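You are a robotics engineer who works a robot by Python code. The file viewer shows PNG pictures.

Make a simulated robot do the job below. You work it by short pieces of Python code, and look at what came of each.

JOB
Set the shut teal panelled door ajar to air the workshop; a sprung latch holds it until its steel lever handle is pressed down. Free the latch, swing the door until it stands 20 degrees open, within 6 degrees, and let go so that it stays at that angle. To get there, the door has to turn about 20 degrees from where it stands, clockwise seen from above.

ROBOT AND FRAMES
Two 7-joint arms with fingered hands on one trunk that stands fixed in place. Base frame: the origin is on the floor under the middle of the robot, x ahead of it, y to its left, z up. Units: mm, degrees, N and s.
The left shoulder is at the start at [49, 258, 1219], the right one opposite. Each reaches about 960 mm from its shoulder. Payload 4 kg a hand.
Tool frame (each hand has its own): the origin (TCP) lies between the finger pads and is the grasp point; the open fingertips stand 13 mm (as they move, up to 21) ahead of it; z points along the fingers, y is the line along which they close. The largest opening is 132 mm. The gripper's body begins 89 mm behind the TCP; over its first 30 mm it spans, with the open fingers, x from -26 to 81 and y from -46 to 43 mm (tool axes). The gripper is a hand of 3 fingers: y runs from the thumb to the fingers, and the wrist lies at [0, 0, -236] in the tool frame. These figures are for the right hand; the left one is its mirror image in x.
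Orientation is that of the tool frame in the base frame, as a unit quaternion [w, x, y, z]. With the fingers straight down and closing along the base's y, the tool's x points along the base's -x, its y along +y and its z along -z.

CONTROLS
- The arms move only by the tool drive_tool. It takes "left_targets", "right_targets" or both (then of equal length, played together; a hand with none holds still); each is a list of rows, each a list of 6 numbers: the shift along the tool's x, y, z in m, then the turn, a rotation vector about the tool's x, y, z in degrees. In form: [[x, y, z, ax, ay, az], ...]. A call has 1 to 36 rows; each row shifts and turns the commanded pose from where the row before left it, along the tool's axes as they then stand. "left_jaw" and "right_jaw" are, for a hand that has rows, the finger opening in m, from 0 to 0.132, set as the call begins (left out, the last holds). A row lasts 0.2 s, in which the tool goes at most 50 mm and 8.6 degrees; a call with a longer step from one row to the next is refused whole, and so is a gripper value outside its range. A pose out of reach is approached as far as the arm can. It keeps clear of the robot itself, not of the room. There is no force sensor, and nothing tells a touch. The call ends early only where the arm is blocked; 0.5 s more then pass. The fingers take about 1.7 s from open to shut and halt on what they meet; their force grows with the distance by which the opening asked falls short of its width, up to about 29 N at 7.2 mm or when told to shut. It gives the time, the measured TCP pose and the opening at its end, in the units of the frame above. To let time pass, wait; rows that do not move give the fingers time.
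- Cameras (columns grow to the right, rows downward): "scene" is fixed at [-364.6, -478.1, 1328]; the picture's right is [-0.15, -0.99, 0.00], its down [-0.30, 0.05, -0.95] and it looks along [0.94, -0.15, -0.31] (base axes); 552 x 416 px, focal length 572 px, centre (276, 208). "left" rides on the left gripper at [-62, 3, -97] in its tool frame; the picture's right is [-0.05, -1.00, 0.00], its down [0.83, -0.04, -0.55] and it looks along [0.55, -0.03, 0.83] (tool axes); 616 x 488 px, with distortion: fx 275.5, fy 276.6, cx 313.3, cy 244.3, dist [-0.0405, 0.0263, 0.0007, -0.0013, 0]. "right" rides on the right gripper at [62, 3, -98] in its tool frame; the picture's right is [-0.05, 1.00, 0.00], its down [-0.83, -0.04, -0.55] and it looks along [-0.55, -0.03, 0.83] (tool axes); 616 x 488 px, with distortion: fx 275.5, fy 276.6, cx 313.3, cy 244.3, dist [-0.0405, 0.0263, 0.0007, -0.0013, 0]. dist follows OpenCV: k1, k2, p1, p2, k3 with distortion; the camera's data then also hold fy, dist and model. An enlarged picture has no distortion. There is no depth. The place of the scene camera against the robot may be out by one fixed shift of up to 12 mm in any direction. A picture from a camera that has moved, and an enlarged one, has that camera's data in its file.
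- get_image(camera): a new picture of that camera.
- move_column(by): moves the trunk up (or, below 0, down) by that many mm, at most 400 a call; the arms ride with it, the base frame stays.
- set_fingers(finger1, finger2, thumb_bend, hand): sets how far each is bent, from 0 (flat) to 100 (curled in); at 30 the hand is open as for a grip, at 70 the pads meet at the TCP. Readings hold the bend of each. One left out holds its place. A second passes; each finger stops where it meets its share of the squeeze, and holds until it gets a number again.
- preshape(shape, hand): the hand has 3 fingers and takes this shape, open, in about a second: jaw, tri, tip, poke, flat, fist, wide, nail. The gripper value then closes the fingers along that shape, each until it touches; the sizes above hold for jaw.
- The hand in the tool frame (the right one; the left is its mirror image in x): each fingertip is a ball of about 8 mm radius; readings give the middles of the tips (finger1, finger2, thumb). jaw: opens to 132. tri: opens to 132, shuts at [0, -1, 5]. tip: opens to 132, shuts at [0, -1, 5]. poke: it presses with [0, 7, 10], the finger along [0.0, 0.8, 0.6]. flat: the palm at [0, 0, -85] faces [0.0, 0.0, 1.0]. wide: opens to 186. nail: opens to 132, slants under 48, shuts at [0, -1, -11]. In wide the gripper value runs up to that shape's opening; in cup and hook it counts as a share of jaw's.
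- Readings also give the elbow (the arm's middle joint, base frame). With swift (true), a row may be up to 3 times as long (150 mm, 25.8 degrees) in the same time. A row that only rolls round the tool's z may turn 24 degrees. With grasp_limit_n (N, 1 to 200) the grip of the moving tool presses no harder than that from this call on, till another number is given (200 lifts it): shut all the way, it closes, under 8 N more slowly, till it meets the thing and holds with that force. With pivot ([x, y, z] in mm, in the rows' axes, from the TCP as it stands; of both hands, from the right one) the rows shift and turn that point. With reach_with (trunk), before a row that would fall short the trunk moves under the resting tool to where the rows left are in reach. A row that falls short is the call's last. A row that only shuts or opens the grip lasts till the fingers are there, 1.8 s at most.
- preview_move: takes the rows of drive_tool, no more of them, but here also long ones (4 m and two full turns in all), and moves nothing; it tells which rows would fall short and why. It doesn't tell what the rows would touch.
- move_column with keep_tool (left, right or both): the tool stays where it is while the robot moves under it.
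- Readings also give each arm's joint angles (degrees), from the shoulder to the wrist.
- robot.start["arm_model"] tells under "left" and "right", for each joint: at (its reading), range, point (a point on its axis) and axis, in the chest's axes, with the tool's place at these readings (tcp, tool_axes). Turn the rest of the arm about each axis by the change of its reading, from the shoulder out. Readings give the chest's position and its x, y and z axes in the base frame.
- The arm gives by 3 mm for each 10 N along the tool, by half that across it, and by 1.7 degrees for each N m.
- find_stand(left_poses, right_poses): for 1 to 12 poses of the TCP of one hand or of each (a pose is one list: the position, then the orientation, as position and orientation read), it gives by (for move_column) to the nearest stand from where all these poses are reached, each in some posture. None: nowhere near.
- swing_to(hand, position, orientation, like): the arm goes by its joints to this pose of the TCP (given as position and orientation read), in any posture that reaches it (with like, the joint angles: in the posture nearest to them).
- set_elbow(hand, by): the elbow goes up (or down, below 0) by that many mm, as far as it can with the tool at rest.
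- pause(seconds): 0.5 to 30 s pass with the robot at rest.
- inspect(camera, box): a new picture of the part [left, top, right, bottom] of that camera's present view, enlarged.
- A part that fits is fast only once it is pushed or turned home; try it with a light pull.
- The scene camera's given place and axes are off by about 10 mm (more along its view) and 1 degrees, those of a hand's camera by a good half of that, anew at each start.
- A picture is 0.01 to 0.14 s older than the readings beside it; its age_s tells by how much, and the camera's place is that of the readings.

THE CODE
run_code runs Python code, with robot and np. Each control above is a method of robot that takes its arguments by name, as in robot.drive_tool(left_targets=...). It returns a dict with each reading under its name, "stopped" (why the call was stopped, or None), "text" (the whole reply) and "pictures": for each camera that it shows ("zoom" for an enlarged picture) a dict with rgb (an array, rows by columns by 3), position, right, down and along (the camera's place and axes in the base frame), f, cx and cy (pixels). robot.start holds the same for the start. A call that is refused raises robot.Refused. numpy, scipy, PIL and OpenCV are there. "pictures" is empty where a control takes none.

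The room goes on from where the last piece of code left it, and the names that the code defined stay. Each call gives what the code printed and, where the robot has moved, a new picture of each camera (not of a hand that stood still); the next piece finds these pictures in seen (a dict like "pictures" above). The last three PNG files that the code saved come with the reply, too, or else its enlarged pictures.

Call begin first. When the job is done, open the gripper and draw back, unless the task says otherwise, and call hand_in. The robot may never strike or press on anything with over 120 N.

Request:
begin()

```text
The code runs in /workdir/runs/start0.
time: 0.0
left_position: [486.9, -59.1, 1203.7]
left_orientation: [-0.001, 0.001, 1.0, 0.0]
left_finger_gap: 132.1
left_shape: jaw
left_bend: [30.0, 30.0, 30.0]
left_fingertips: [[-11.6, 73.7, 4.4], [12.1, 73.3, 5.9], [-0.2, -74.5, 4.0]]
left_joint angles: [115.0, 9.3, -81.2, 72.0, -75.9, 106.3, -23.9]
left_elbow: [368.9, 283.0, 1332.1]
right_position: [464.9, -495.2, 1204.0]
right_orientation: [0.001, 0.0, 1.0, 0.0]
right_finger_gap: 132.3
right_shape: jaw
right_bend: [30.0, 30.0, 30.0]
right_fingertips: [[11.2, 73.9, 4.3], [-12.3, 73.9, 4.5], [0.5, -74.3, 4.0]]
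right_joint angles: [4.2, 124.3, 4.4, 88.0, -55.8, 92.1, 90.9]
right_elbow: [86.0, -535.8, 1413.6]
trunk travel left (down, up): [-250.0, 212.0]
chest position: [13.6, -2.0, 1221.8]
chest axes: [[0.9929, 0.0, -0.1193], [0.0002, 1.0, 0.002], [0.1193, -0.0021, 0.9929]]
at 0 s; pictures: scene, right, left
```

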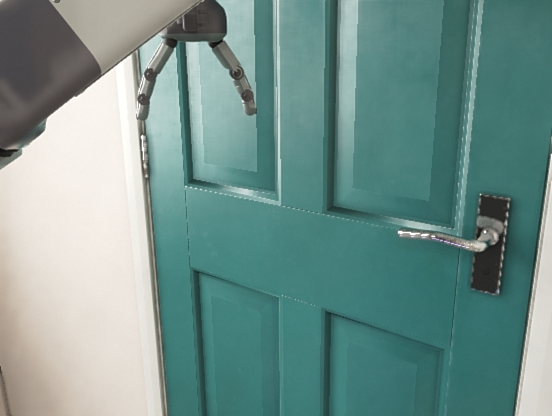

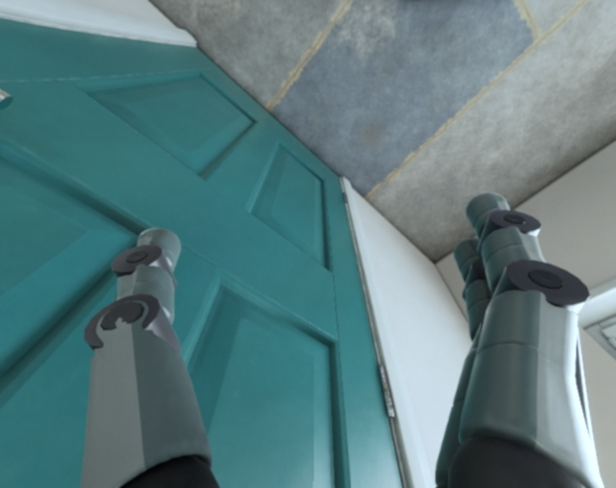

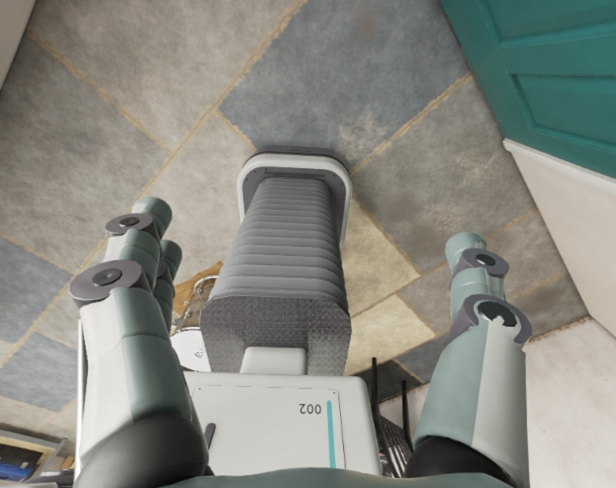

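```python
import pprint
s=robot.start
for k,v in s.items():
    if k=='pictures':
        for c,p in v.items():
            print(c,{a:(b if a!='rgb' else b.shape) for a,b in p.items()})
    else: 
        print(k); pprint.pprint(v,width=200)
r=robot.inspect(camera='scene',box=[380,170,540,310])
print(r['text'])
```

```text
stopped
None
text
('time: 0.0\n'
 'left_position: [486.9, -59.1, 1203.7]\n'
 'left_orientation: [-0.001, 0.001, 1.0, 0.0]\n'
 'left_finger_gap: 132.1\n'
 'left_shape: jaw\n'
 'left_bend: [30.0, 30.0, 30.0]\n'
 'left_fingertips: [[-11.6, 73.7, 4.4], [12.1, 73.3, 5.9], [-0.2, -74.5, 4.0]]\n'
 'left_joint angles: [115.0, 9.3, -81.2, 72.0, -75.9, 106.3, -23.9]\n'
 'left_elbow: [368.9, 283.0, 1332.1]\n'
 'right_position: [464.9, -495.2, 1204.0]\n'
 'right_orientation: [0.001, 0.0, 1.0, 0.0]\n'
 'right_finger_gap: 132.3\n'
 'right_shape: jaw\n'
 'right_bend: [30.0, 30.0, 30.0]\n'
 'right_fingertips: [[11.2, 73.9, 4.3], [-12.3, 73.9, 4.5], [0.5, -74.3, 4.0]]\n'
 'right_joint angles: [4.2, 124.3, 4.4, 88.0, -55.8, 92.1, 90.9]\n'
 'right_elbow: [86.0, -535.8, 1413.6]\n'
 'trunk travel left (down, up): [-250.0, 212.0]\n'
 'chest position: [13.6, -2.0, 1221.8]\n'
 'chest axes: [[0.9929, 0.0, -0.1193], [0.0002, 1.0, 0.002], [0.1193, -0.0021, 0.9929]]')
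time
0.0
left_position
[486.9, -59.1, 1203.7]
left_orientation
[-0.001, 0.001, 1.0, 0.0]
left_finger_gap
132.1
left_shape
'jaw'
left_bend
[30.0, 30.0, 30.0]
left_fingertips
[[-11.6, 73.7, 4.4], [12.1, 73.3, 5.9], [-0.2, -74.5, 4.0]]
left_joint angles
[115.0, 9.3, -81.2, 72.0, -75.9, 106.3, -23.9]
left_elbow
[368.9, 283.0, 1332.1]
right_position
[464.9, -495.2, 1204.0]
right_orientation
[0.001, 0.0, 1.0, 0.0]
right_finger_gap
132.3
right_shape
'jaw'
right_bend
[30.0, 30.0, 30.0]
right_fingertips
[[11.2, 73.9, 4.3], [-12.3, 73.9, 4.5], [0.5, -74.3, 4.0]]
right_joint angles
[4.2, 124.3, 4.4, 88.0, -55.8, 92.1, 90.9]
right_elbow
[86.0, -535.8, 1413.6]
trunk travel left (down, up)
[-250.0, 212.0]
chest position
[13.6, -2.0, 1221.8]
chest axes
[[0.9929, 0.0, -0.1193], [0.0002, 1.0, 0.002], [0.1193, -0.0021, 0.9929]]
scene {'position': array([-364.6, -478.1, 1328. ]), 'right': array([-0.1549, -0.9879,  0.    ]), 'down': array([-0.3024,  0.0474, -0.952 ]), 'along': array([ 0.9405, -0.1474, -0.3061]), 'f': 571.5, 'cx': 276.0, 'cy': 208.0, 'age_s': 0.104, 'rgb': (416, 552, 3)}
right {'position': array([ 400.6, -492.7, 1300.8]), 'right': array([0.0534, 0.9986, 0.0016]), 'down': array([ 0.8308, -0.0454,  0.5547]), 'along': array([ 0.5539, -0.0283, -0.8321]), 'f': 275.5, 'cx': 313.3, 'cy': 244.3, 'fy': 276.6, 'dist': array([-0.0405,  0.0263,  0.0007, -0.0013,  0.    ]), 'model': 'radial', 'age_s': 0.098, 'rgb': (488, 616, 3)}
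left {'position': array([ 547.9,  -54.5, 1302.4]), 'right': array([ 5.180e-02, -9.987e-01, -9.000e-04]), 'down': array([-0.8299, -0.0435,  0.5562]), 'along': array([-0.5555, -0.028 , -0.831 ]), 'f': 275.5, 'cx': 313.3, 'cy': 244.3, 'fy': 276.6, 'dist': array([-0.0405,  0.0263,  0.0007, -0.0013,  0.    ]), 'model': 'radial', 'age_s': 0.102, 'rgb': (488, 616, 3)}
arm_model
{'left': {'at': [114.99, 9.33, -81.16, 72.03, -75.95, 106.29, -23.87],
          'axis': [[-0.0002, -1.0, 0.002],
                   [-0.4256, 0.0019, 0.9049],
                   [-0.893, -0.1628, -0.4196],
                   [0.4431, -0.1535, -0.8833],
                   [-0.351, 0.8769, -0.3285],
                   [0.9078, 0.4047, 0.1101],
                   [-0.1218, 0.0031, 0.9926]],
          'point': [[35.6, 187.1, 0.1], [35.6, 260.7, 0.0], [126.6, 277.3, 42.8], [341.4, 285.2, 149.1], [409.3, 195.1, 198.8], [439.0, -53.3, 274.8], [445.7, -53.5, 220.2]],
          'range': [[-66.0, 170.0], [-23.0, 147.0], [-147.0, 147.0], [2.0, 144.0], [-164.0, 164.0], [-115.0, 115.0], [-172.0, 172.0]],
          'slides': [False, False, False, False, False, False, False],
          'tcp': [467.8, -54.0, 40.2],
          'tool_axes': [[-0.9926, 0.0001, -0.1218], [0.0004, 1.0, -0.0031], [0.1218, -0.0031, -0.9926]]},
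 'right': {'at': [4.15, 124.33, 4.44, 88.0, -55.83, 92.14, 90.92],
           'axis': [[-0.0002, -1.0, 0.002],
                    [-0.9971, 0.0001, -0.076],
                    [-0.043, -0.8247, 0.5639],
                    [-0.1395, 0.5639, 0.814],
                    [0.9872, 0.0149, 0.1589],
                    [-0.0142, 0.9999, -0.0052],
                    [0.1221, -0.0034, -0.9925]],
           'point': [[35.5, -182.2, 0.9], [35.5, -255.7, 1.0], [31.1, -339.7, 58.5], [52.1, -534.4, 197.0], [167.3, -558.7, 233.5], [416.3, -489.8, 273.4], [423.0, -489.9, 218.8]],
           'range': [[-66.0, 170.0], [-23.0, 147.0], [-147.0, 147.0], [2.0, 144.0], [-164.0, 164.0], [-115.0, 115.0], [-172.0, 172.0]],
           'slides': [False, False, False, False, False, False, False],
           'tcp': [445.2, -490.6, 38.9],
           'tool_axes': [[-0.9925, 0.0013, -0.1221], [0.0017, 1.0, -0.0032], [0.1221, -0.0034, -0.9925]]}}
2.97 times; it has an f, cx and cy of its own
at 0 s; pictures: 002_zoom.png
```

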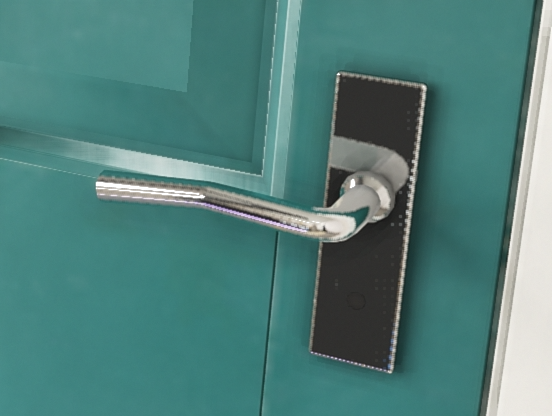

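```python
import cv2
from PIL import Image
from scipy.spatial.transform import Rotation as Rot
np.set_printoptions(precision=3,suppress=True,linewidth=160)
def ray(p,u,v):
    f=p['f'];fy=p.get('fy',f)
    if p.get('dist') is not None:
        K=np.array([[f,0,p['cx']],[0,fy,p['cy']],[0,0,1.]])
        x,y=cv2.undistortPoints(np.array([[[u,v]]],float),K,np.array(p['dist'],float))[0,0]
    else: x,y=(u-p['cx'])/f,(v-p['cy'])/fy
    d=x*np.array(p['right'])+y*np.array(p['down'])+np.array(p['along'])
    return np.array(p['position'],float),d/np.linalg.norm(d)
def proj(p,X):
    X=np.atleast_2d(X)-np.array(p['position'])
    c=np.stack([X@p['right'],X@p['down'],X@p['along']],1)
    f=p['f'];fy=p.get('fy',f)
    K=np.array([[f,0,p['cx']],[0,fy,p['cy']],[0,0,1.]])
    d=np.array(p['dist'],float) if p.get('dist') is not None else np.zeros(5)
    return cv2.projectPoints(c,np.zeros(3),np.zeros(3),K,d)[0][:,0]
def onz(p,u,v,z=0):
    o,d=ray(p,u,v); return o+d*(z-o[2])/d[2]
def tri(rays):
    A=np.zeros((3,3));b=np.zeros(3)
    for o,d in rays:
        M=np.eye(3)-np.outer(d,d);A+=M;b+=M@o
    X=np.linalg.solve(A,b)
    return X,[np.linalg.norm(np.cross(X-o,d)) for o,d in rays]
P0=robot.start['pictures']
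for uv in [(342,180),(270,112),(197,46)]: print(onz(P0['right'],*uv))
for uv in [(503,140),(470,70),(440,0)]: print(onz(P0['left'],*uv))
print(tri([ray(P0['scene'],399,234),ray(P0['right'],9,98)]))
print(tri([ray(P0['scene'],145,155),ray(P0['right'],386,390)]))
for c in P0:
    Image.fromarray(P0[c]['rgb']).resize((P0[c]['rgb'].shape[1]*2,P0[c]['rgb'].shape[0]*2),Image.BICUBIC).save(f's_{c}.png')
```

```text
[ 895.457 -375.342    0.   ]
[ 571.243 -687.093    0.   ]
[ 322.455 -936.928    0.   ]
[ 298.398 -941.648    0.   ]
[ 556.16  -689.417    0.   ]
[ 757.802 -501.781    0.   ]
(array([ 414.619, -783.646, 1016.899]), [np.float64(9.140792387113208), np.float64(9.140792387113175)])
(array([ 855.364, -391.798, 1061.391]), [np.float64(4.817629593476373), np.float64(4.817629593476351)])
at 0 s; pictures: s_scene.png, s_right.png, s_left.png
```

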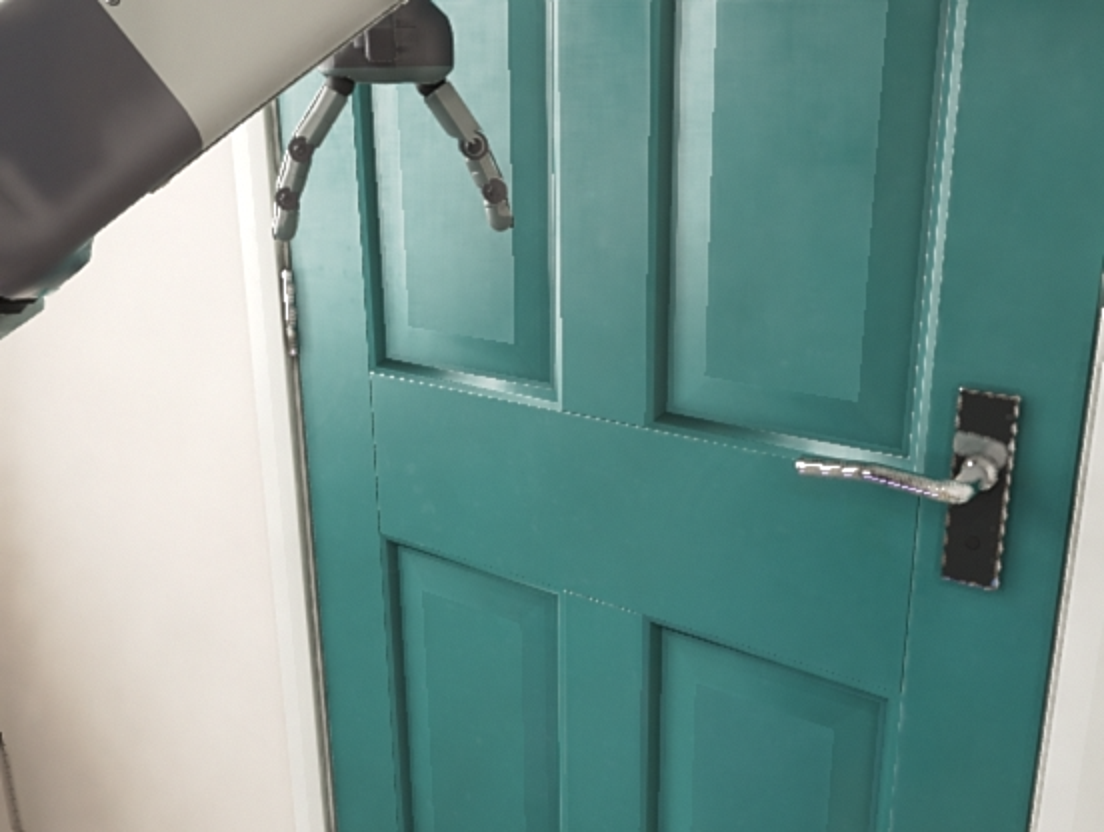

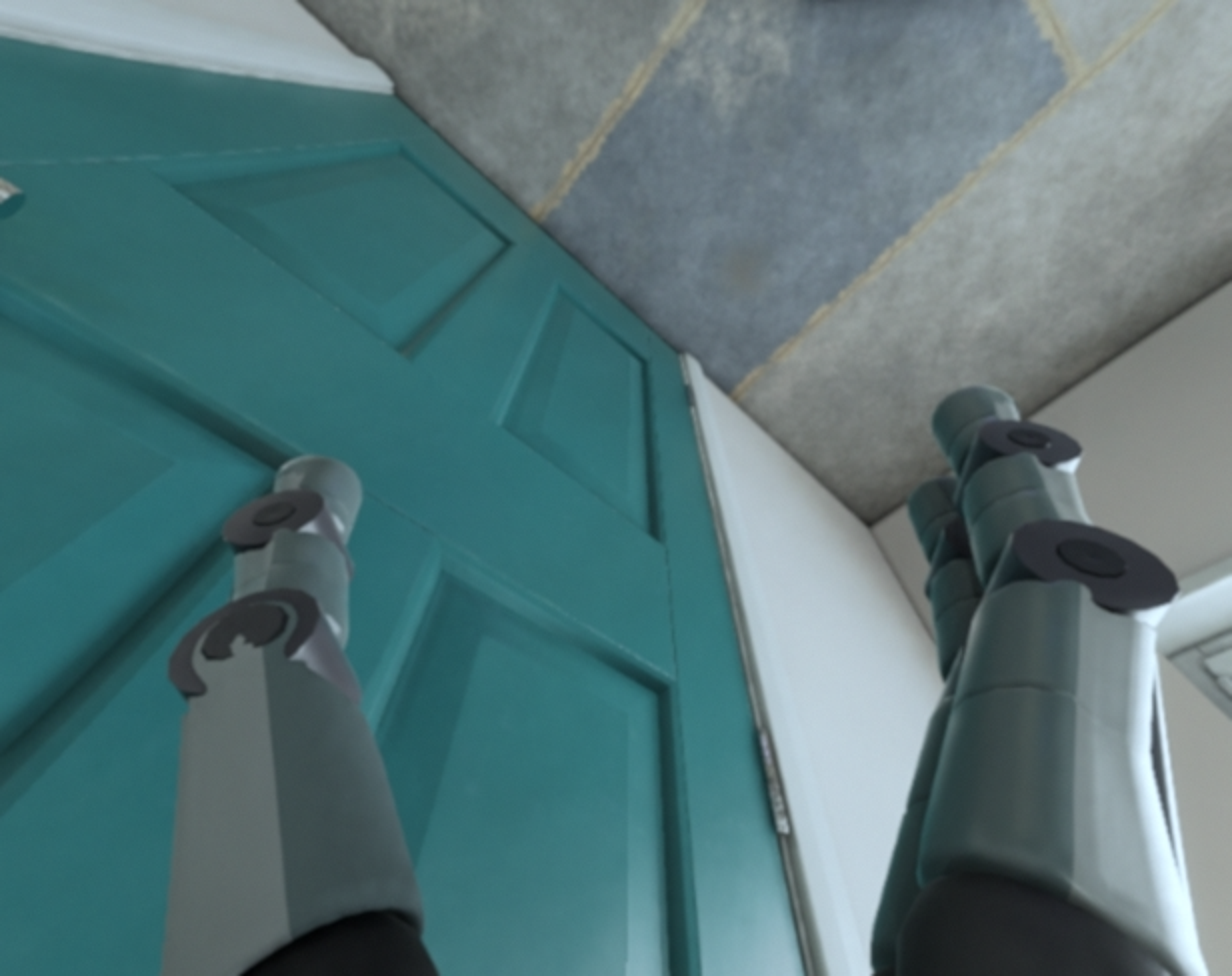

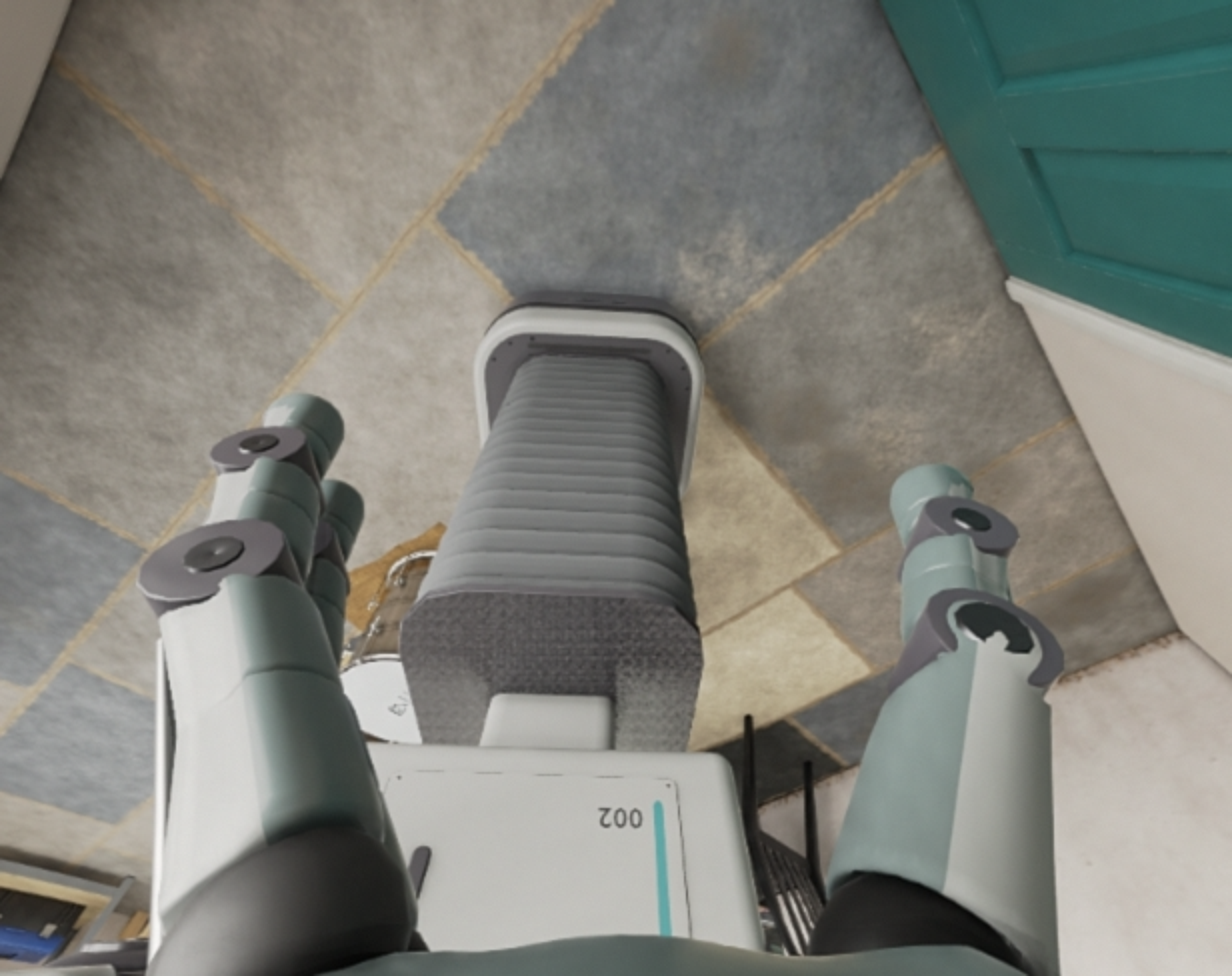

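```python
def q2R(q): return Rot.from_quat([q[1],q[2],q[3],q[0]]).as_matrix()
def R2q(R):
    x,y,z,w=Rot.from_matrix(R).as_quat(); return [float(w),float(x),float(y),float(z)]
def Rz(a): return Rot.from_euler('z',a,degrees=True).as_matrix()
def Rax(ax,a): return Rot.from_rotvec(np.array(ax)/np.linalg.norm(ax)*np.radians(a)).as_matrix()
def rows_between(p0,R0,p1,R1,step=30,astep=6):
    rv=Rot.from_matrix(R0.T@R1).as_rotvec()
    n=int(max(1,np.ceil(np.linalg.norm(p1-p0)/step),np.ceil(np.degrees(np.linalg.norm(rv))/astep)))
    return [(p0+(p1-p0)*i/n,R0@Rot.from_rotvec(rv*i/n).as_matrix()) for i in range(1,n+1)]
def to_rows(p0,R0,poses):
    out=[]
    for p,R in poses:
        d=R0.T@(p-p0)/1000; rv=np.degrees(Rot.from_matrix(R0.T@R).as_rotvec())
        out.append([float(x) for x in list(d)+list(rv)]); p0,R0=p,R
    return out
def pose(r,h='right'): return np.array(r[h+'_position'],float),q2R(r[h+'_orientation'])
def show(r):
    for k in ['stopped','time','right_position','right_orientation','right_finger_gap','right_bend','right_fingertips','right_joint angles','right_elbow','chest position','trunk travel left (down, up)']:
        if k in r: print(k,r[k])
last=robot.start
H=np.array([868,-392,0.]); u=np.array([-0.717,-0.697,0]); u/=np.linalg.norm(u); n=np.array([u[1],-u[0],0]); print(n)
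Z=np.array([0,0,1.])
G=np.array([385,-815,1017.])
def Rhand(yup=True):
    z=-n; y=Z if yup else -Z; return np.stack([np.cross(y,z),y,z],1)
p0,R0=pose(last)
for yup in (True,False):
    R=Rhand(yup)
    pre=G+n*140
    ps=rows_between(p0,R0,pre,R,50,8.5)
    print(yup,len(ps))
    r=robot.preview_move(right_targets=to_rows(p0,R0,ps)); print(r['text'])
    Gopen=H+Rz(-20)@(G-H)
    print(robot.find_stand(right_poses=[list(pre)+R2q(R),list(G)+R2q(R),list(Gopen)+R2q(Rz(-20)@R),list(Gopen+Rz(-20)@n*70)+R2q(Rz(-20)@R)])['text'])
```

```text
[-0.697  0.717  0.   ]
True 18
every row is in reach
right fingertips at the last pose, as now bent (base frame): [[297.0, -709.0, 1092.0], [280.0, -725.0, 1092.0], [287.0, -716.0, 943.0]]
by: 0.0
False 12
every row is in reach
right fingertips at the last pose, as now bent (base frame): [[279.0, -726.0, 945.0], [296.0, -709.0, 945.0], [288.0, -716.0, 1094.0]]
by: 0.0
at 0 s; pictures: scene
```

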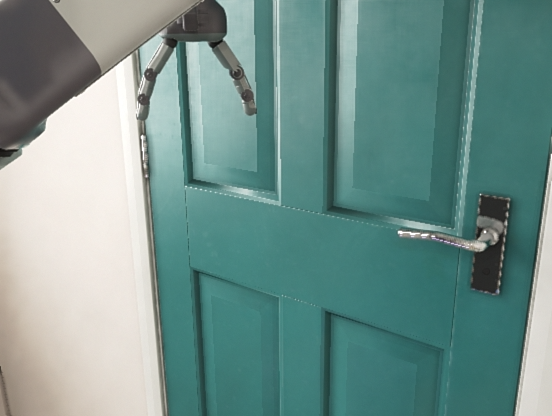

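```python
from scipy.optimize import least_squares
AM=robot.start['arm_model']['right']
def fk(q,cp,cR):
    R=np.eye(3);t=np.zeros(3);pts=[]
    for i in range(7):
        a=np.array(AM['axis'][i]);p=np.array(AM['point'][i])
        pts.append(cp+cR@(R@p+t))
        Ri=Rax(a,q[i]-AM['at'][i]); ti=p-Ri@p
        t=R@ti+t;R=R@Ri
    return cp+cR@(R@np.array(AM['tcp'])+t), cR@R@np.array(AM['tool_axes']).T,pts
cp=np.array(last['chest position']);cR=np.array(last['chest axes']).T
print(fk(last['right_joint angles'],cp,cR)[:2])
rng=np.array(AM['range'])
def ik(p,R,q0,cp,cR,w=0.02):
    mid=rng.mean(1);hw=(rng[:,1]-rng[:,0])/2
    def f(q):
        a,b,_=fk(q,cp,cR)
        return np.r_[a-p,np.degrees(Rot.from_matrix(b.T@R).as_rotvec())*4,w*(q-q0),0.8*((q-mid)/hw)**3]
    s=least_squares(f,np.clip(q0,rng[:,0]+1,rng[:,1]-1),bounds=(rng[:,0],rng[:,1]))
    return s.x,np.linalg.norm(s.fun[:6])
S=G+u*70
def handpose(R,lev,door,back=0):
    Rl=Rax(n,lev)
    p=S+Rl@(G-S)+n*back; R=Rl@R
    return H+Rz(-door)@(p-H),Rz(-door)@R
print(handpose(np.eye(3),40,0)[0])
for dz in (0,150):
  for yup in (True,False):
    R=Rhand(yup);q=np.array(last['right_joint angles']);c=cp+Z*dz
    for p,Rr in rows_between(p0+Z*dz,R0,G+n*140,R,50,10): q,e=ik(p,Rr,q,c,cR)
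    print('dz',dz,'yup',yup)
    for a in [(0,0,140),(0,0,0),(20,0,0),(40,0,0),(40,4,0),(0,4,0),(0,12,0),(0,20,0),(0,20,70)]:
        p,Rr=handpose(R,*a);q,e=ik(p,Rr,q,c,cR);print(a,q.round(),round(e,1),fk(q,c,cR)[2][3].round(),(p-236*Rr[:,2]).round())
```

```text
(array([ 460.249, -492.721, 1206.368]), array([[-1.   ,  0.002,  0.004],
       [ 0.002,  1.   , -0.   ],
       [-0.004, -0.   , -1.   ]]))
[ 373.257 -826.415  972.005]
dz 0 yup True
(0, 0, 140) [  75.  131. -124.  122.  -59.  -61.  152.] 0.0 [-145. -531. 1278.] [ 123. -545. 1017.]
(0, 0, 0) [  79.  116. -116.  101.  -51.  -50.  153.] 0.0 [ -71. -576. 1243.] [ 220. -646. 1017.]
(20, 0, 0) [  72.  112. -116.   98.  -51.  -54.  138.] 0.0 [ -50. -583. 1248.] [ 217. -649.  993.]
(40, 0, 0) [  66.  109. -114.   95.  -51.  -57.  124.] 0.0 [ -32. -587. 1252.] [ 209. -657.  972.]
(40, 4, 0) [  62.  112. -115.  105.  -46.  -66.  119.] 0.0 [ -42. -583. 1265.] [ 192. -611.  972.]
(0, 4, 0) [  71.  118. -114.  110.  -45.  -60.  149.] 0.0 [ -77. -571. 1265.] [ 204. -600. 1017.]
(0, 12, 0) [  68.  120. -119.  127.  -39.  -79.  142.] 0.0 [ -87. -566. 1273.] [ 182. -506. 1017.]
(0, 20, 0) [  67.  114. -126.  139.  -36. -103.  138.] 0.0 [ -61. -578. 1259.] [ 173. -409. 1017.]
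(0, 20, 70) [  82.  111. -147.  144.  -45. -114.  133.] 4.4 [ -62. -580. 1220.] [ 144. -345. 1017.]
dz 0 yup False
(0, 0, 140) [ 108.  147. -105.  129. -164.   29.   65.] 66.1 [-212. -468. 1155.] [ 123. -545. 1017.]
(0, 0, 0) [ 147.  147. -120.  106. -164.   17.   34.] 9.7 [-110. -466.  999.] [ 220. -646. 1017.]
(20, 0, 0) [ 147.  147. -122.  103. -164.   14.   14.] 13.8 [-111. -465. 1000.] [ 217. -649.  993.]
(40, 0, 0) [ 146.  147. -123.   99. -164.   10.   -5.] 15.2 [-113. -465. 1001.] [ 209. -657.  972.]
(40, 4, 0) [ 136.  147. -119.  108. -164.   17.    3.] 43.6 [-151. -466. 1036.] [ 192. -611.  972.]
(0, 4, 0) [ 137.  147. -116.  114. -164.   24.   43.] 35.2 [-148. -466. 1034.] [ 204. -600. 1017.]
(0, 12, 0) [ 118.  147. -107.  134. -164.   47.   61.] 74.2 [-197. -468. 1110.] [ 182. -506. 1017.]
(0, 20, 0) [ 112.  147. -104.  144. -164.   62.   71.] 102.9 [-208. -468. 1140.] [ 173. -409. 1017.]
(0, 20, 70) [ 111.  147. -107.  144. -164.   61.   72.] 147.5 [-209. -468. 1143.] [ 144. -345. 1017.]
dz 150 yup True
(0, 0, 140) [  68.  101. -140.  103.  -51.  -85.  167.] 0.0 [  -1. -595. 1367.] [ 123. -545. 1017.]
(0, 0, 0) [  66.   93. -128.   83.  -46.  -69.  172.] 0.0 [  47. -598. 1347.] [ 220. -646. 1017.]
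(20, 0, 0) [  57.   89. -123.   79.  -44.  -71.  155.] 0.0 [  65. -597. 1332.] [ 217. -649.  993.]
(40, 0, 0) [  49.   85. -119.   74.  -43.  -72.  139.] 0.0 [  75. -594. 1317.] [ 209. -657.  972.]
(40, 4, 0) [  43.   88. -114.   84.  -39.  -79.  133.] 0.0 [  64. -596. 1325.] [ 192. -611.  972.]
(0, 4, 0) [  44.   94. -109.   92.  -40.  -77.  167.] 0.0 [  44. -599. 1357.] [ 204. -600. 1017.]
(0, 12, 0) [  39.   94. -109.  107.  -33.  -95.  161.] 0.0 [  45. -599. 1355.] [ 182. -506. 1017.]
(0, 20, 0) [  33.   88. -107.  118.  -25. -114.  158.] 0.0 [  61. -596. 1325.] [ 173. -409. 1017.]
(0, 20, 70) [ -41.   70.  -29.  120.  -46. -115.  141.] 0.0 [ -27. -573. 1261.] [ 144. -345. 1017.]
dz 150 yup False
(0, 0, 140) [ -66.  134.  -11.  114. -164.   99.  172.] 80.9 [ 281. -504. 1408.] [ 123. -545. 1017.]
(0, 0, 0) [ -66.  136.  -13.   93. -164.   77.  172.] 71.5 [ 286. -499. 1410.] [ 220. -646. 1017.]
(20, 0, 0) [ -66.  140.  -18.   96. -164.   74.  163.] 72.6 [ 299. -485. 1415.] [ 217. -649.  993.]
(40, 0, 0) [ -66.  137.  -16.   95. -164.   72.  141.] 85.0 [ 289. -496. 1412.] [ 209. -657.  972.]
(40, 4, 0) [ -66.  136.  -15.  101. -164.   79.  142.] 71.1 [ 287. -498. 1411.] [ 192. -611.  972.]
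(0, 4, 0) [ -66.  135.  -11.  100. -164.   85.  172.] 59.5 [ 282. -504. 1408.] [ 204. -600. 1017.]
(0, 12, 0) [ -66.  131.   -6.  112. -164.  100.  172.] 35.8 [ 267. -517. 1404.] [ 182. -506. 1017.]
(0, 20, 0) [ -66.  125.    0.  124. -164.  113.  172.] 21.9 [ 246. -535. 1397.] [ 173. -409. 1017.]
(0, 20, 70) [ -66.  125.    2.  132. -164.  115.  172.] 47.3 [ 244. -536. 1396.] [ 144. -345. 1017.]
at 0 s; pictures: none, as the robot has not moved
```

```python
def Rhand2(pitch,n=n):
    z=-n*np.cos(np.radians(pitch))-Z*np.sin(np.radians(pitch)); y=Z*np.cos(np.radians(pitch))-n*np.sin(np.radians(pitch))
    return np.stack([np.cross(y,z),y,z],1)
for pitch in (15,30):
    R=Rhand2(pitch);q=np.array(last['right_joint angles']);c=cp
    for p,Rr in rows_between(p0,R0,G-R[:,2]*160,R,50,10): q,e=ik(p,Rr,q,c,cR)
    print(pitch,q.round())
    for a in [(0,0,0),(40,0,0),(40,4,0),(0,4,0),(0,12,0),(0,20,0),(0,20,70)]:
        p,Rr=handpose(R,*a);q,e=ik(p,Rr,q,c,cR);print(a,q.round(),round(e,1),fk(q,c,cR)[2][3].round(),(p-236*Rr[:,2]).round())
cmd=[p0,R0]
def play(poses,**kw):
    global last,cmd
    for i in range(0,len(poses),36):
        ch=poses[i:i+36]
        last=robot.drive_tool(right_targets=to_rows(cmd[0],cmd[1],ch),**kw)
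        cmd=[ch[-1][0],ch[-1][1]]
        if last['stopped']:
            print('STOPPED',last['text']); cmd=list(pose(last)); break
    p,R=pose(last)
    print('err',(p-cmd[0]).round(1),np.degrees(Rot.from_matrix(cmd[1].T@R).as_rotvec()).round(2))
    return last
def goto(p,R,step=25,astep=6,**kw): return play(rows_between(cmd[0],cmd[1],np.array(p,float),R,step,astep),**kw)
R=Rhand2(15)
r=goto(G-R[:,2]*160,R,25,5);show(r)
```

```text
15 [  62.  144. -107.  133.  -43.  -41.  146.]
(0, 0, 0) [  66.  120. -102.  107.  -33.  -36.  143.] 0.0 [ -77. -568. 1285.] [ 226. -652. 1078.]
(40, 0, 0) [  54.  112. -101.  104.  -27.  -54.  107.] 0.0 [ -26. -585. 1279.] [ 243. -636. 1019.]
(40, 4, 0) [  52.  114. -102.  114.  -24.  -63.  106.] 0.0 [ -34. -580. 1291.] [ 227. -591. 1019.]
(0, 4, 0) [  68.  124. -106.  117.  -28.  -45.  136.] 0.0 [ -99. -557. 1289.] [ 210. -606. 1078.]
(0, 12, 0) [  65.  128. -110.  134.  -24.  -64.  133.] 0.0 [-114. -545. 1304.] [ 186. -512. 1078.]
(0, 20, 0) [ 112.  141. -147.  144.  -35.  -78.  102.] 7.1 [-189. -483. 1124.] [ 176. -416. 1078.]
(0, 20, 70) [  86.  118. -147.  144.  -42. -101.  130.] 45.9 [ -99. -565. 1218.] [ 147. -352. 1078.]
30 [  94.  147. -100.  142.   27.  -44.   70.]
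(0, 0, 0) [ 100.  124. -113.  114.   17.  -36.   79.] 0.0 [-116. -556. 1198.] [ 243. -668. 1135.]
(40, 0, 0) [  87.  113. -116.  110.   -2.  -58.   73.] 0.0 [ -56. -582. 1222.] [ 285. -627. 1062.]
(40, 4, 0) [  82.  115. -114.  118.   -2.  -66.   77.] 0.0 [ -67. -578. 1235.] [ 270. -586. 1062.]
(0, 4, 0) [  91.  128. -110.  122.   10.  -42.   90.] 0.0 [-136. -544. 1224.] [ 225. -624. 1135.]
(0, 12, 0) [  87.  134. -113.  138.    3.  -57.  101.] 0.0 [-166. -522. 1241.] [ 199. -532. 1135.]
(0, 20, 0) [ 134.  147. -147.  144.  -15.  -84.   77.] 34.4 [-153. -457. 1029.] [ 186. -438. 1135.]
(0, 20, 70) [  96.  130. -147.  144.  -35.  -83.  120.] 83.2 [-158. -527. 1193.] [ 157. -374. 1135.]
err [-2.2 -0.   3.2] [ 0.35 -0.02  0.01]
stopped None
time 8.4
right_position [275.1, -704.2, 1061.6]
right_orientation [0.562, 0.737, 0.299, 0.228]
right_finger_gap 132.3
right_bend [30.0, 30.0, 30.0]
right_fingertips [[11.2, 73.9, 4.3], [-12.3, 73.9, 4.5], [0.5, -74.3, 4.0]]
right_joint angles [0.3, -2.8, 84.3, 133.7, -135.8, 63.3, 152.0]
right_elbow [11.8, -272.7, 878.4]
chest position [11.3, -1.4, 1222.8]
trunk travel left (down, up) [-250.0, 212.0]
at 8 s; pictures: scene, right
```

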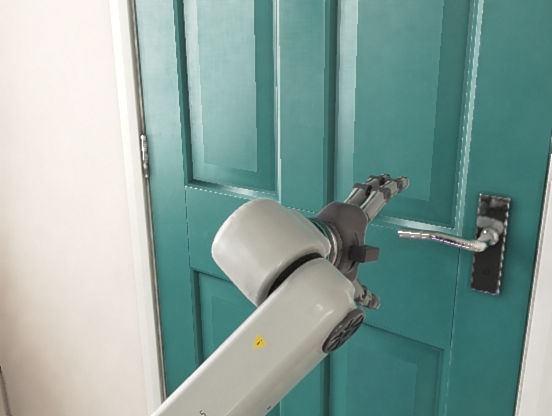

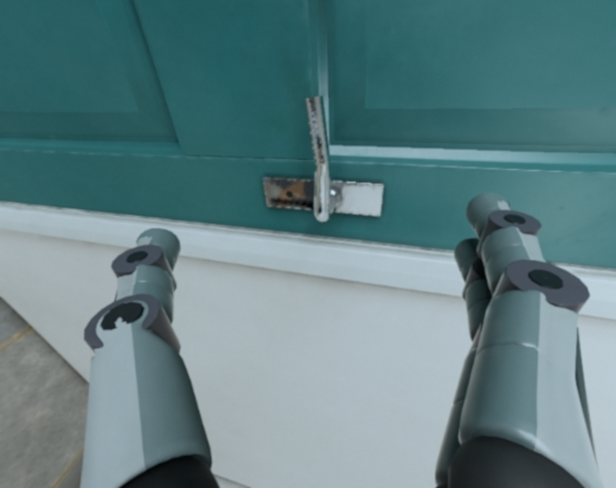

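```python
A=dict(seen)
zA=robot.inspect(camera='right',box=[240,85,410,235])['pictures']['zoom']
zS=robot.inspect(camera='scene',box=[390,185,530,300])['pictures']['zoom']
for z in (zA,zS): print({a:(b if a!='rgb' else b.shape) for a,b in z.items()})
```

```text
{'position': array([ 253.8, -594.1, 1088.4]), 'right': array([ 0.147, -0.226,  0.963]), 'down': array([-0.977, -0.185,  0.106]), 'along': array([ 0.154, -0.956, -0.248]), 'f': 884.3, 'cx': 269.0, 'cy': 517.3, 'age_s': 0.078, 'rgb': (488, 616, 3)}
{'position': array([-364.6, -478.1, 1328. ]), 'right': array([-0.155, -0.988,  0.   ]), 'down': array([-0.302,  0.047, -0.952]), 'along': array([ 0.941, -0.147, -0.306]), 'f': 2067.2, 'cx': -389.6, 'cy': 83.2, 'age_s': 0.084, 'rgb': (416, 552, 3)}
at 8 s; pictures: 010_zoom.png, 011_zoom.png
```

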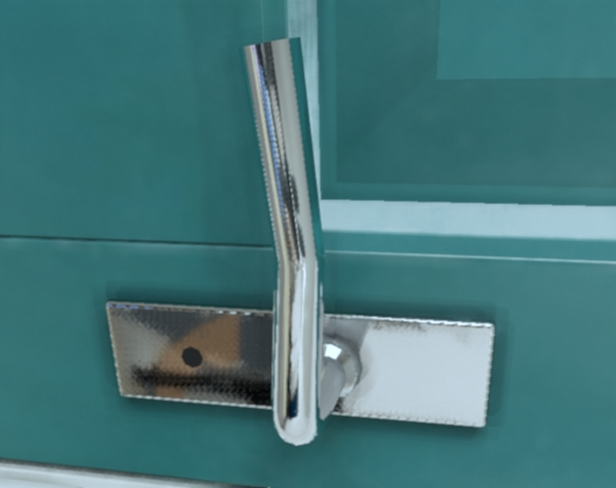

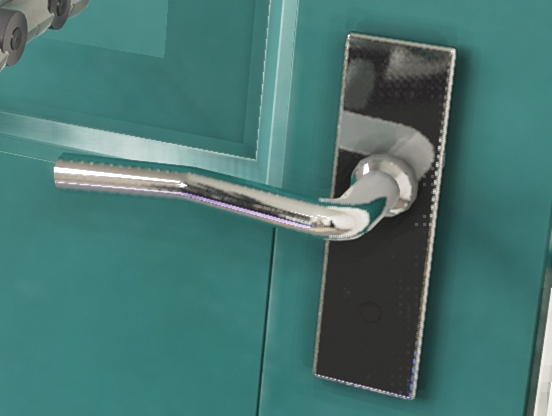

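```python
def todoor(X): 
    X=np.array(X)-H; return np.array([X@u,X@n,X[2]])
pts={'tip':[(273,44),(58,174)],'pl_top_h':[(493,325),(349,35)],'pl_top_l':[(486,426),(455,50)],'pl_bot_h':[(107,303),(315,375)],'pl_bot_l':[(122,394),(414,398)],'kink':[(297,258),(186,184)],'key':[(192,357),(371,311)]}
for k,(a,b) in pts.items():
    X,e=tri([ray(zA,*a),ray(zS,*b)]);print(k,X.round(1),todoor(X).round(1),np.round(e,1))
pA,RA=cmd
def zoomat(X,hw=85,cam='right'):
    p=robot.get_image(camera=cam)['pictures'][cam]
    c=proj(p,X)[0]
    W,Hh=p['rgb'].shape[1],p['rgb'].shape[0]
    hh=hw*Hh/W
    c=np.clip(c,[hw,hh],[W-hw,Hh-hh])
    z=robot.inspect(camera=cam,box=[int(c[0]-hw),int(c[1]-hh),int(c[0]+hw),int(c[1]+hh)])['pictures']['zoom']
    return p,z
r=goto(pA+u*110,Rz(25)@RA);show(r)
pB,zB=zoomat(G+u*25-n*20,130)
r=goto(pA+u*70+Z*110+n*(-10),Rz(15)@Rhand2(35));show(r)
pC,zC=zoomat(G+u*25-n*20,115)
```

```text
tip [ 408.8 -789.2 1023.3] [ 606.1   35.2 1023.3] [3.3 3.3]
pl_top_h [ 382.8 -899.9 1084.7] [ 701.9  -26.  1084.7] [5.3 5.3]
pl_top_l [ 354.  -929.3 1085.6] [ 743.   -27.  1085.6] [5.3 5.3]
pl_bot_h [ 381.8 -899.   934.9] [702.  -24.6 934.9] [3.9 3.9]
pl_bot_l [ 354.2 -929.   934.6] [742.7 -26.9 934.6] [4.5 4.5]
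kink [ 369.7 -828.  1029.3] [ 661.2   34.7 1029.3] [5. 5.]
key [ 367.1 -912.9  969.2] [722.2 -24.4 969.2] [4.7 4.7]
err [-4.3  1.1  2. ] [ 0.24 -0.07 -0.04]
stopped None
time 9.9
right_position [194.1, -779.8, 1060.4]
right_orientation [0.5, 0.654, 0.451, 0.344]
right_finger_gap 132.3
right_bend [30.0, 30.0, 30.0]
right_fingertips [[11.2, 73.9, 4.3], [-12.3, 73.9, 4.5], [0.5, -74.3, 4.0]]
right_joint angles [-10.4, 16.8, 96.9, 101.7, -97.6, 78.6, 124.7]
right_elbow [-49.8, -384.5, 914.6]
chest position [11.2, -3.9, 1223.8]
trunk travel left (down, up) [-250.0, 212.0]
err [-2.9  2.9  1.9] [0.03 0.06 0.49]
stopped None
time 11.5
right_position [231.2, -757.2, 1170.3]
right_orientation [0.4, 0.773, 0.435, 0.23]
right_finger_gap 132.3
right_bend [30.0, 30.0, 30.0]
right_fingertips [[11.2, 73.9, 4.3], [-12.3, 73.9, 4.5], [0.5, -74.3, 4.0]]
right_joint angles [-24.4, 37.6, 99.3, 111.7, -111.8, 91.9, 164.4]
right_elbow [-83.6, -490.5, 1005.9]
chest position [11.6, -3.7, 1223.8]
trunk travel left (down, up) [-250.0, 212.0]
at 12 s; pictures: scene, right, 014_zoom.png, 017_zoom.png
```

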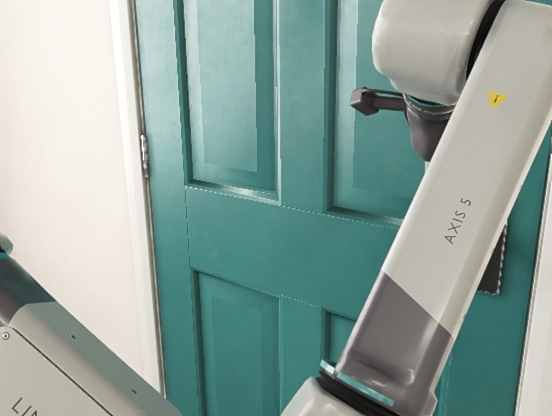

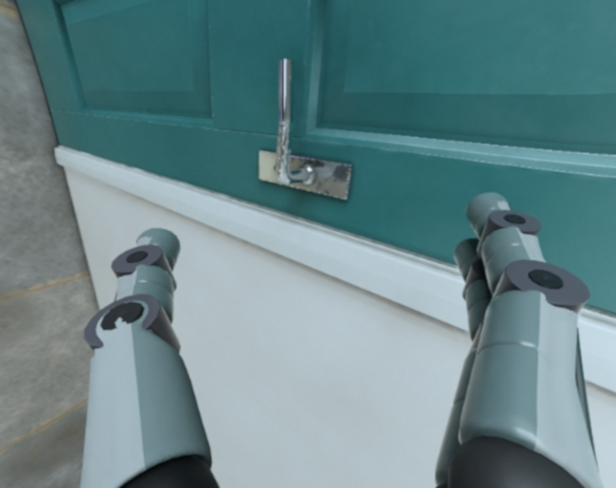

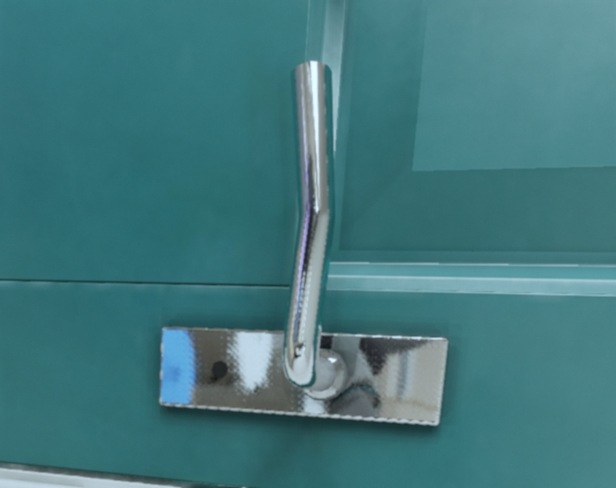

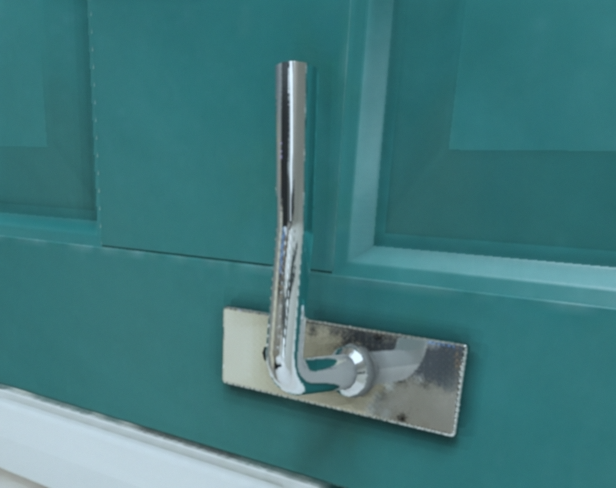

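```python
obs={'tip':[(273,44),(312,65),(292,64)],
'pl_top_h':[(493,325),(447,339),(467,346)],'pl_top_l':[(486,426),(438,424),(454,436)],
'pl_bot_h':[(107,303),(162,328),(224,308)],'pl_bot_l':[(122,394),(160,404),(223,382)],
'kink':[(297,258),(317,212),(291,226)],
'panel_in':[(437,79),(413,171),(450,150)],
}
X3={}
for k,o in obs.items():
    X,e=tri([ray(z,*a) for z,a in zip((zA,zB,zC),o)]);X3[k]=X;print(k,X.round(1),todoor(X).round(1),np.round(e,1))
for nm,p in (('A',A['right']),('B',pB),('C',pC)):
    Image.fromarray(p['rgb']).resize((1232,976),Image.BICUBIC).save(f'v{nm}.png')
```

```text
tip [ 408.7 -788.7 1020.3] [ 605.8   35.7 1020.3] [1.1 0.8 1.1]
pl_top_h [ 378.7 -892.7 1080.2] [ 699.8  -18.  1080.2] [1.1 0.8 1.1]
pl_top_l [ 350.1 -919.5 1080.6] [ 739.   -17.2 1080.6] [1.  1.1 0.9]
pl_bot_h [ 379.2 -892.2  934.5] [699.1 -17.9 934.5] [0.8 0.4 0.8]
pl_bot_l [ 351.5 -919.7  934.5] [738.2 -18.3 934.5] [0.8 0.3 0.8]
kink [ 367.6 -824.3 1026.3] [ 660.2   38.8 1026.3] [1.4 0.6 1.1]
panel_in [ 438.7 -844.9 1056.2] [ 623.5  -25.5 1056.2] [0.8 0.6 0.7]
at 12 s; pictures: vA.png, vB.png, vC.png
```

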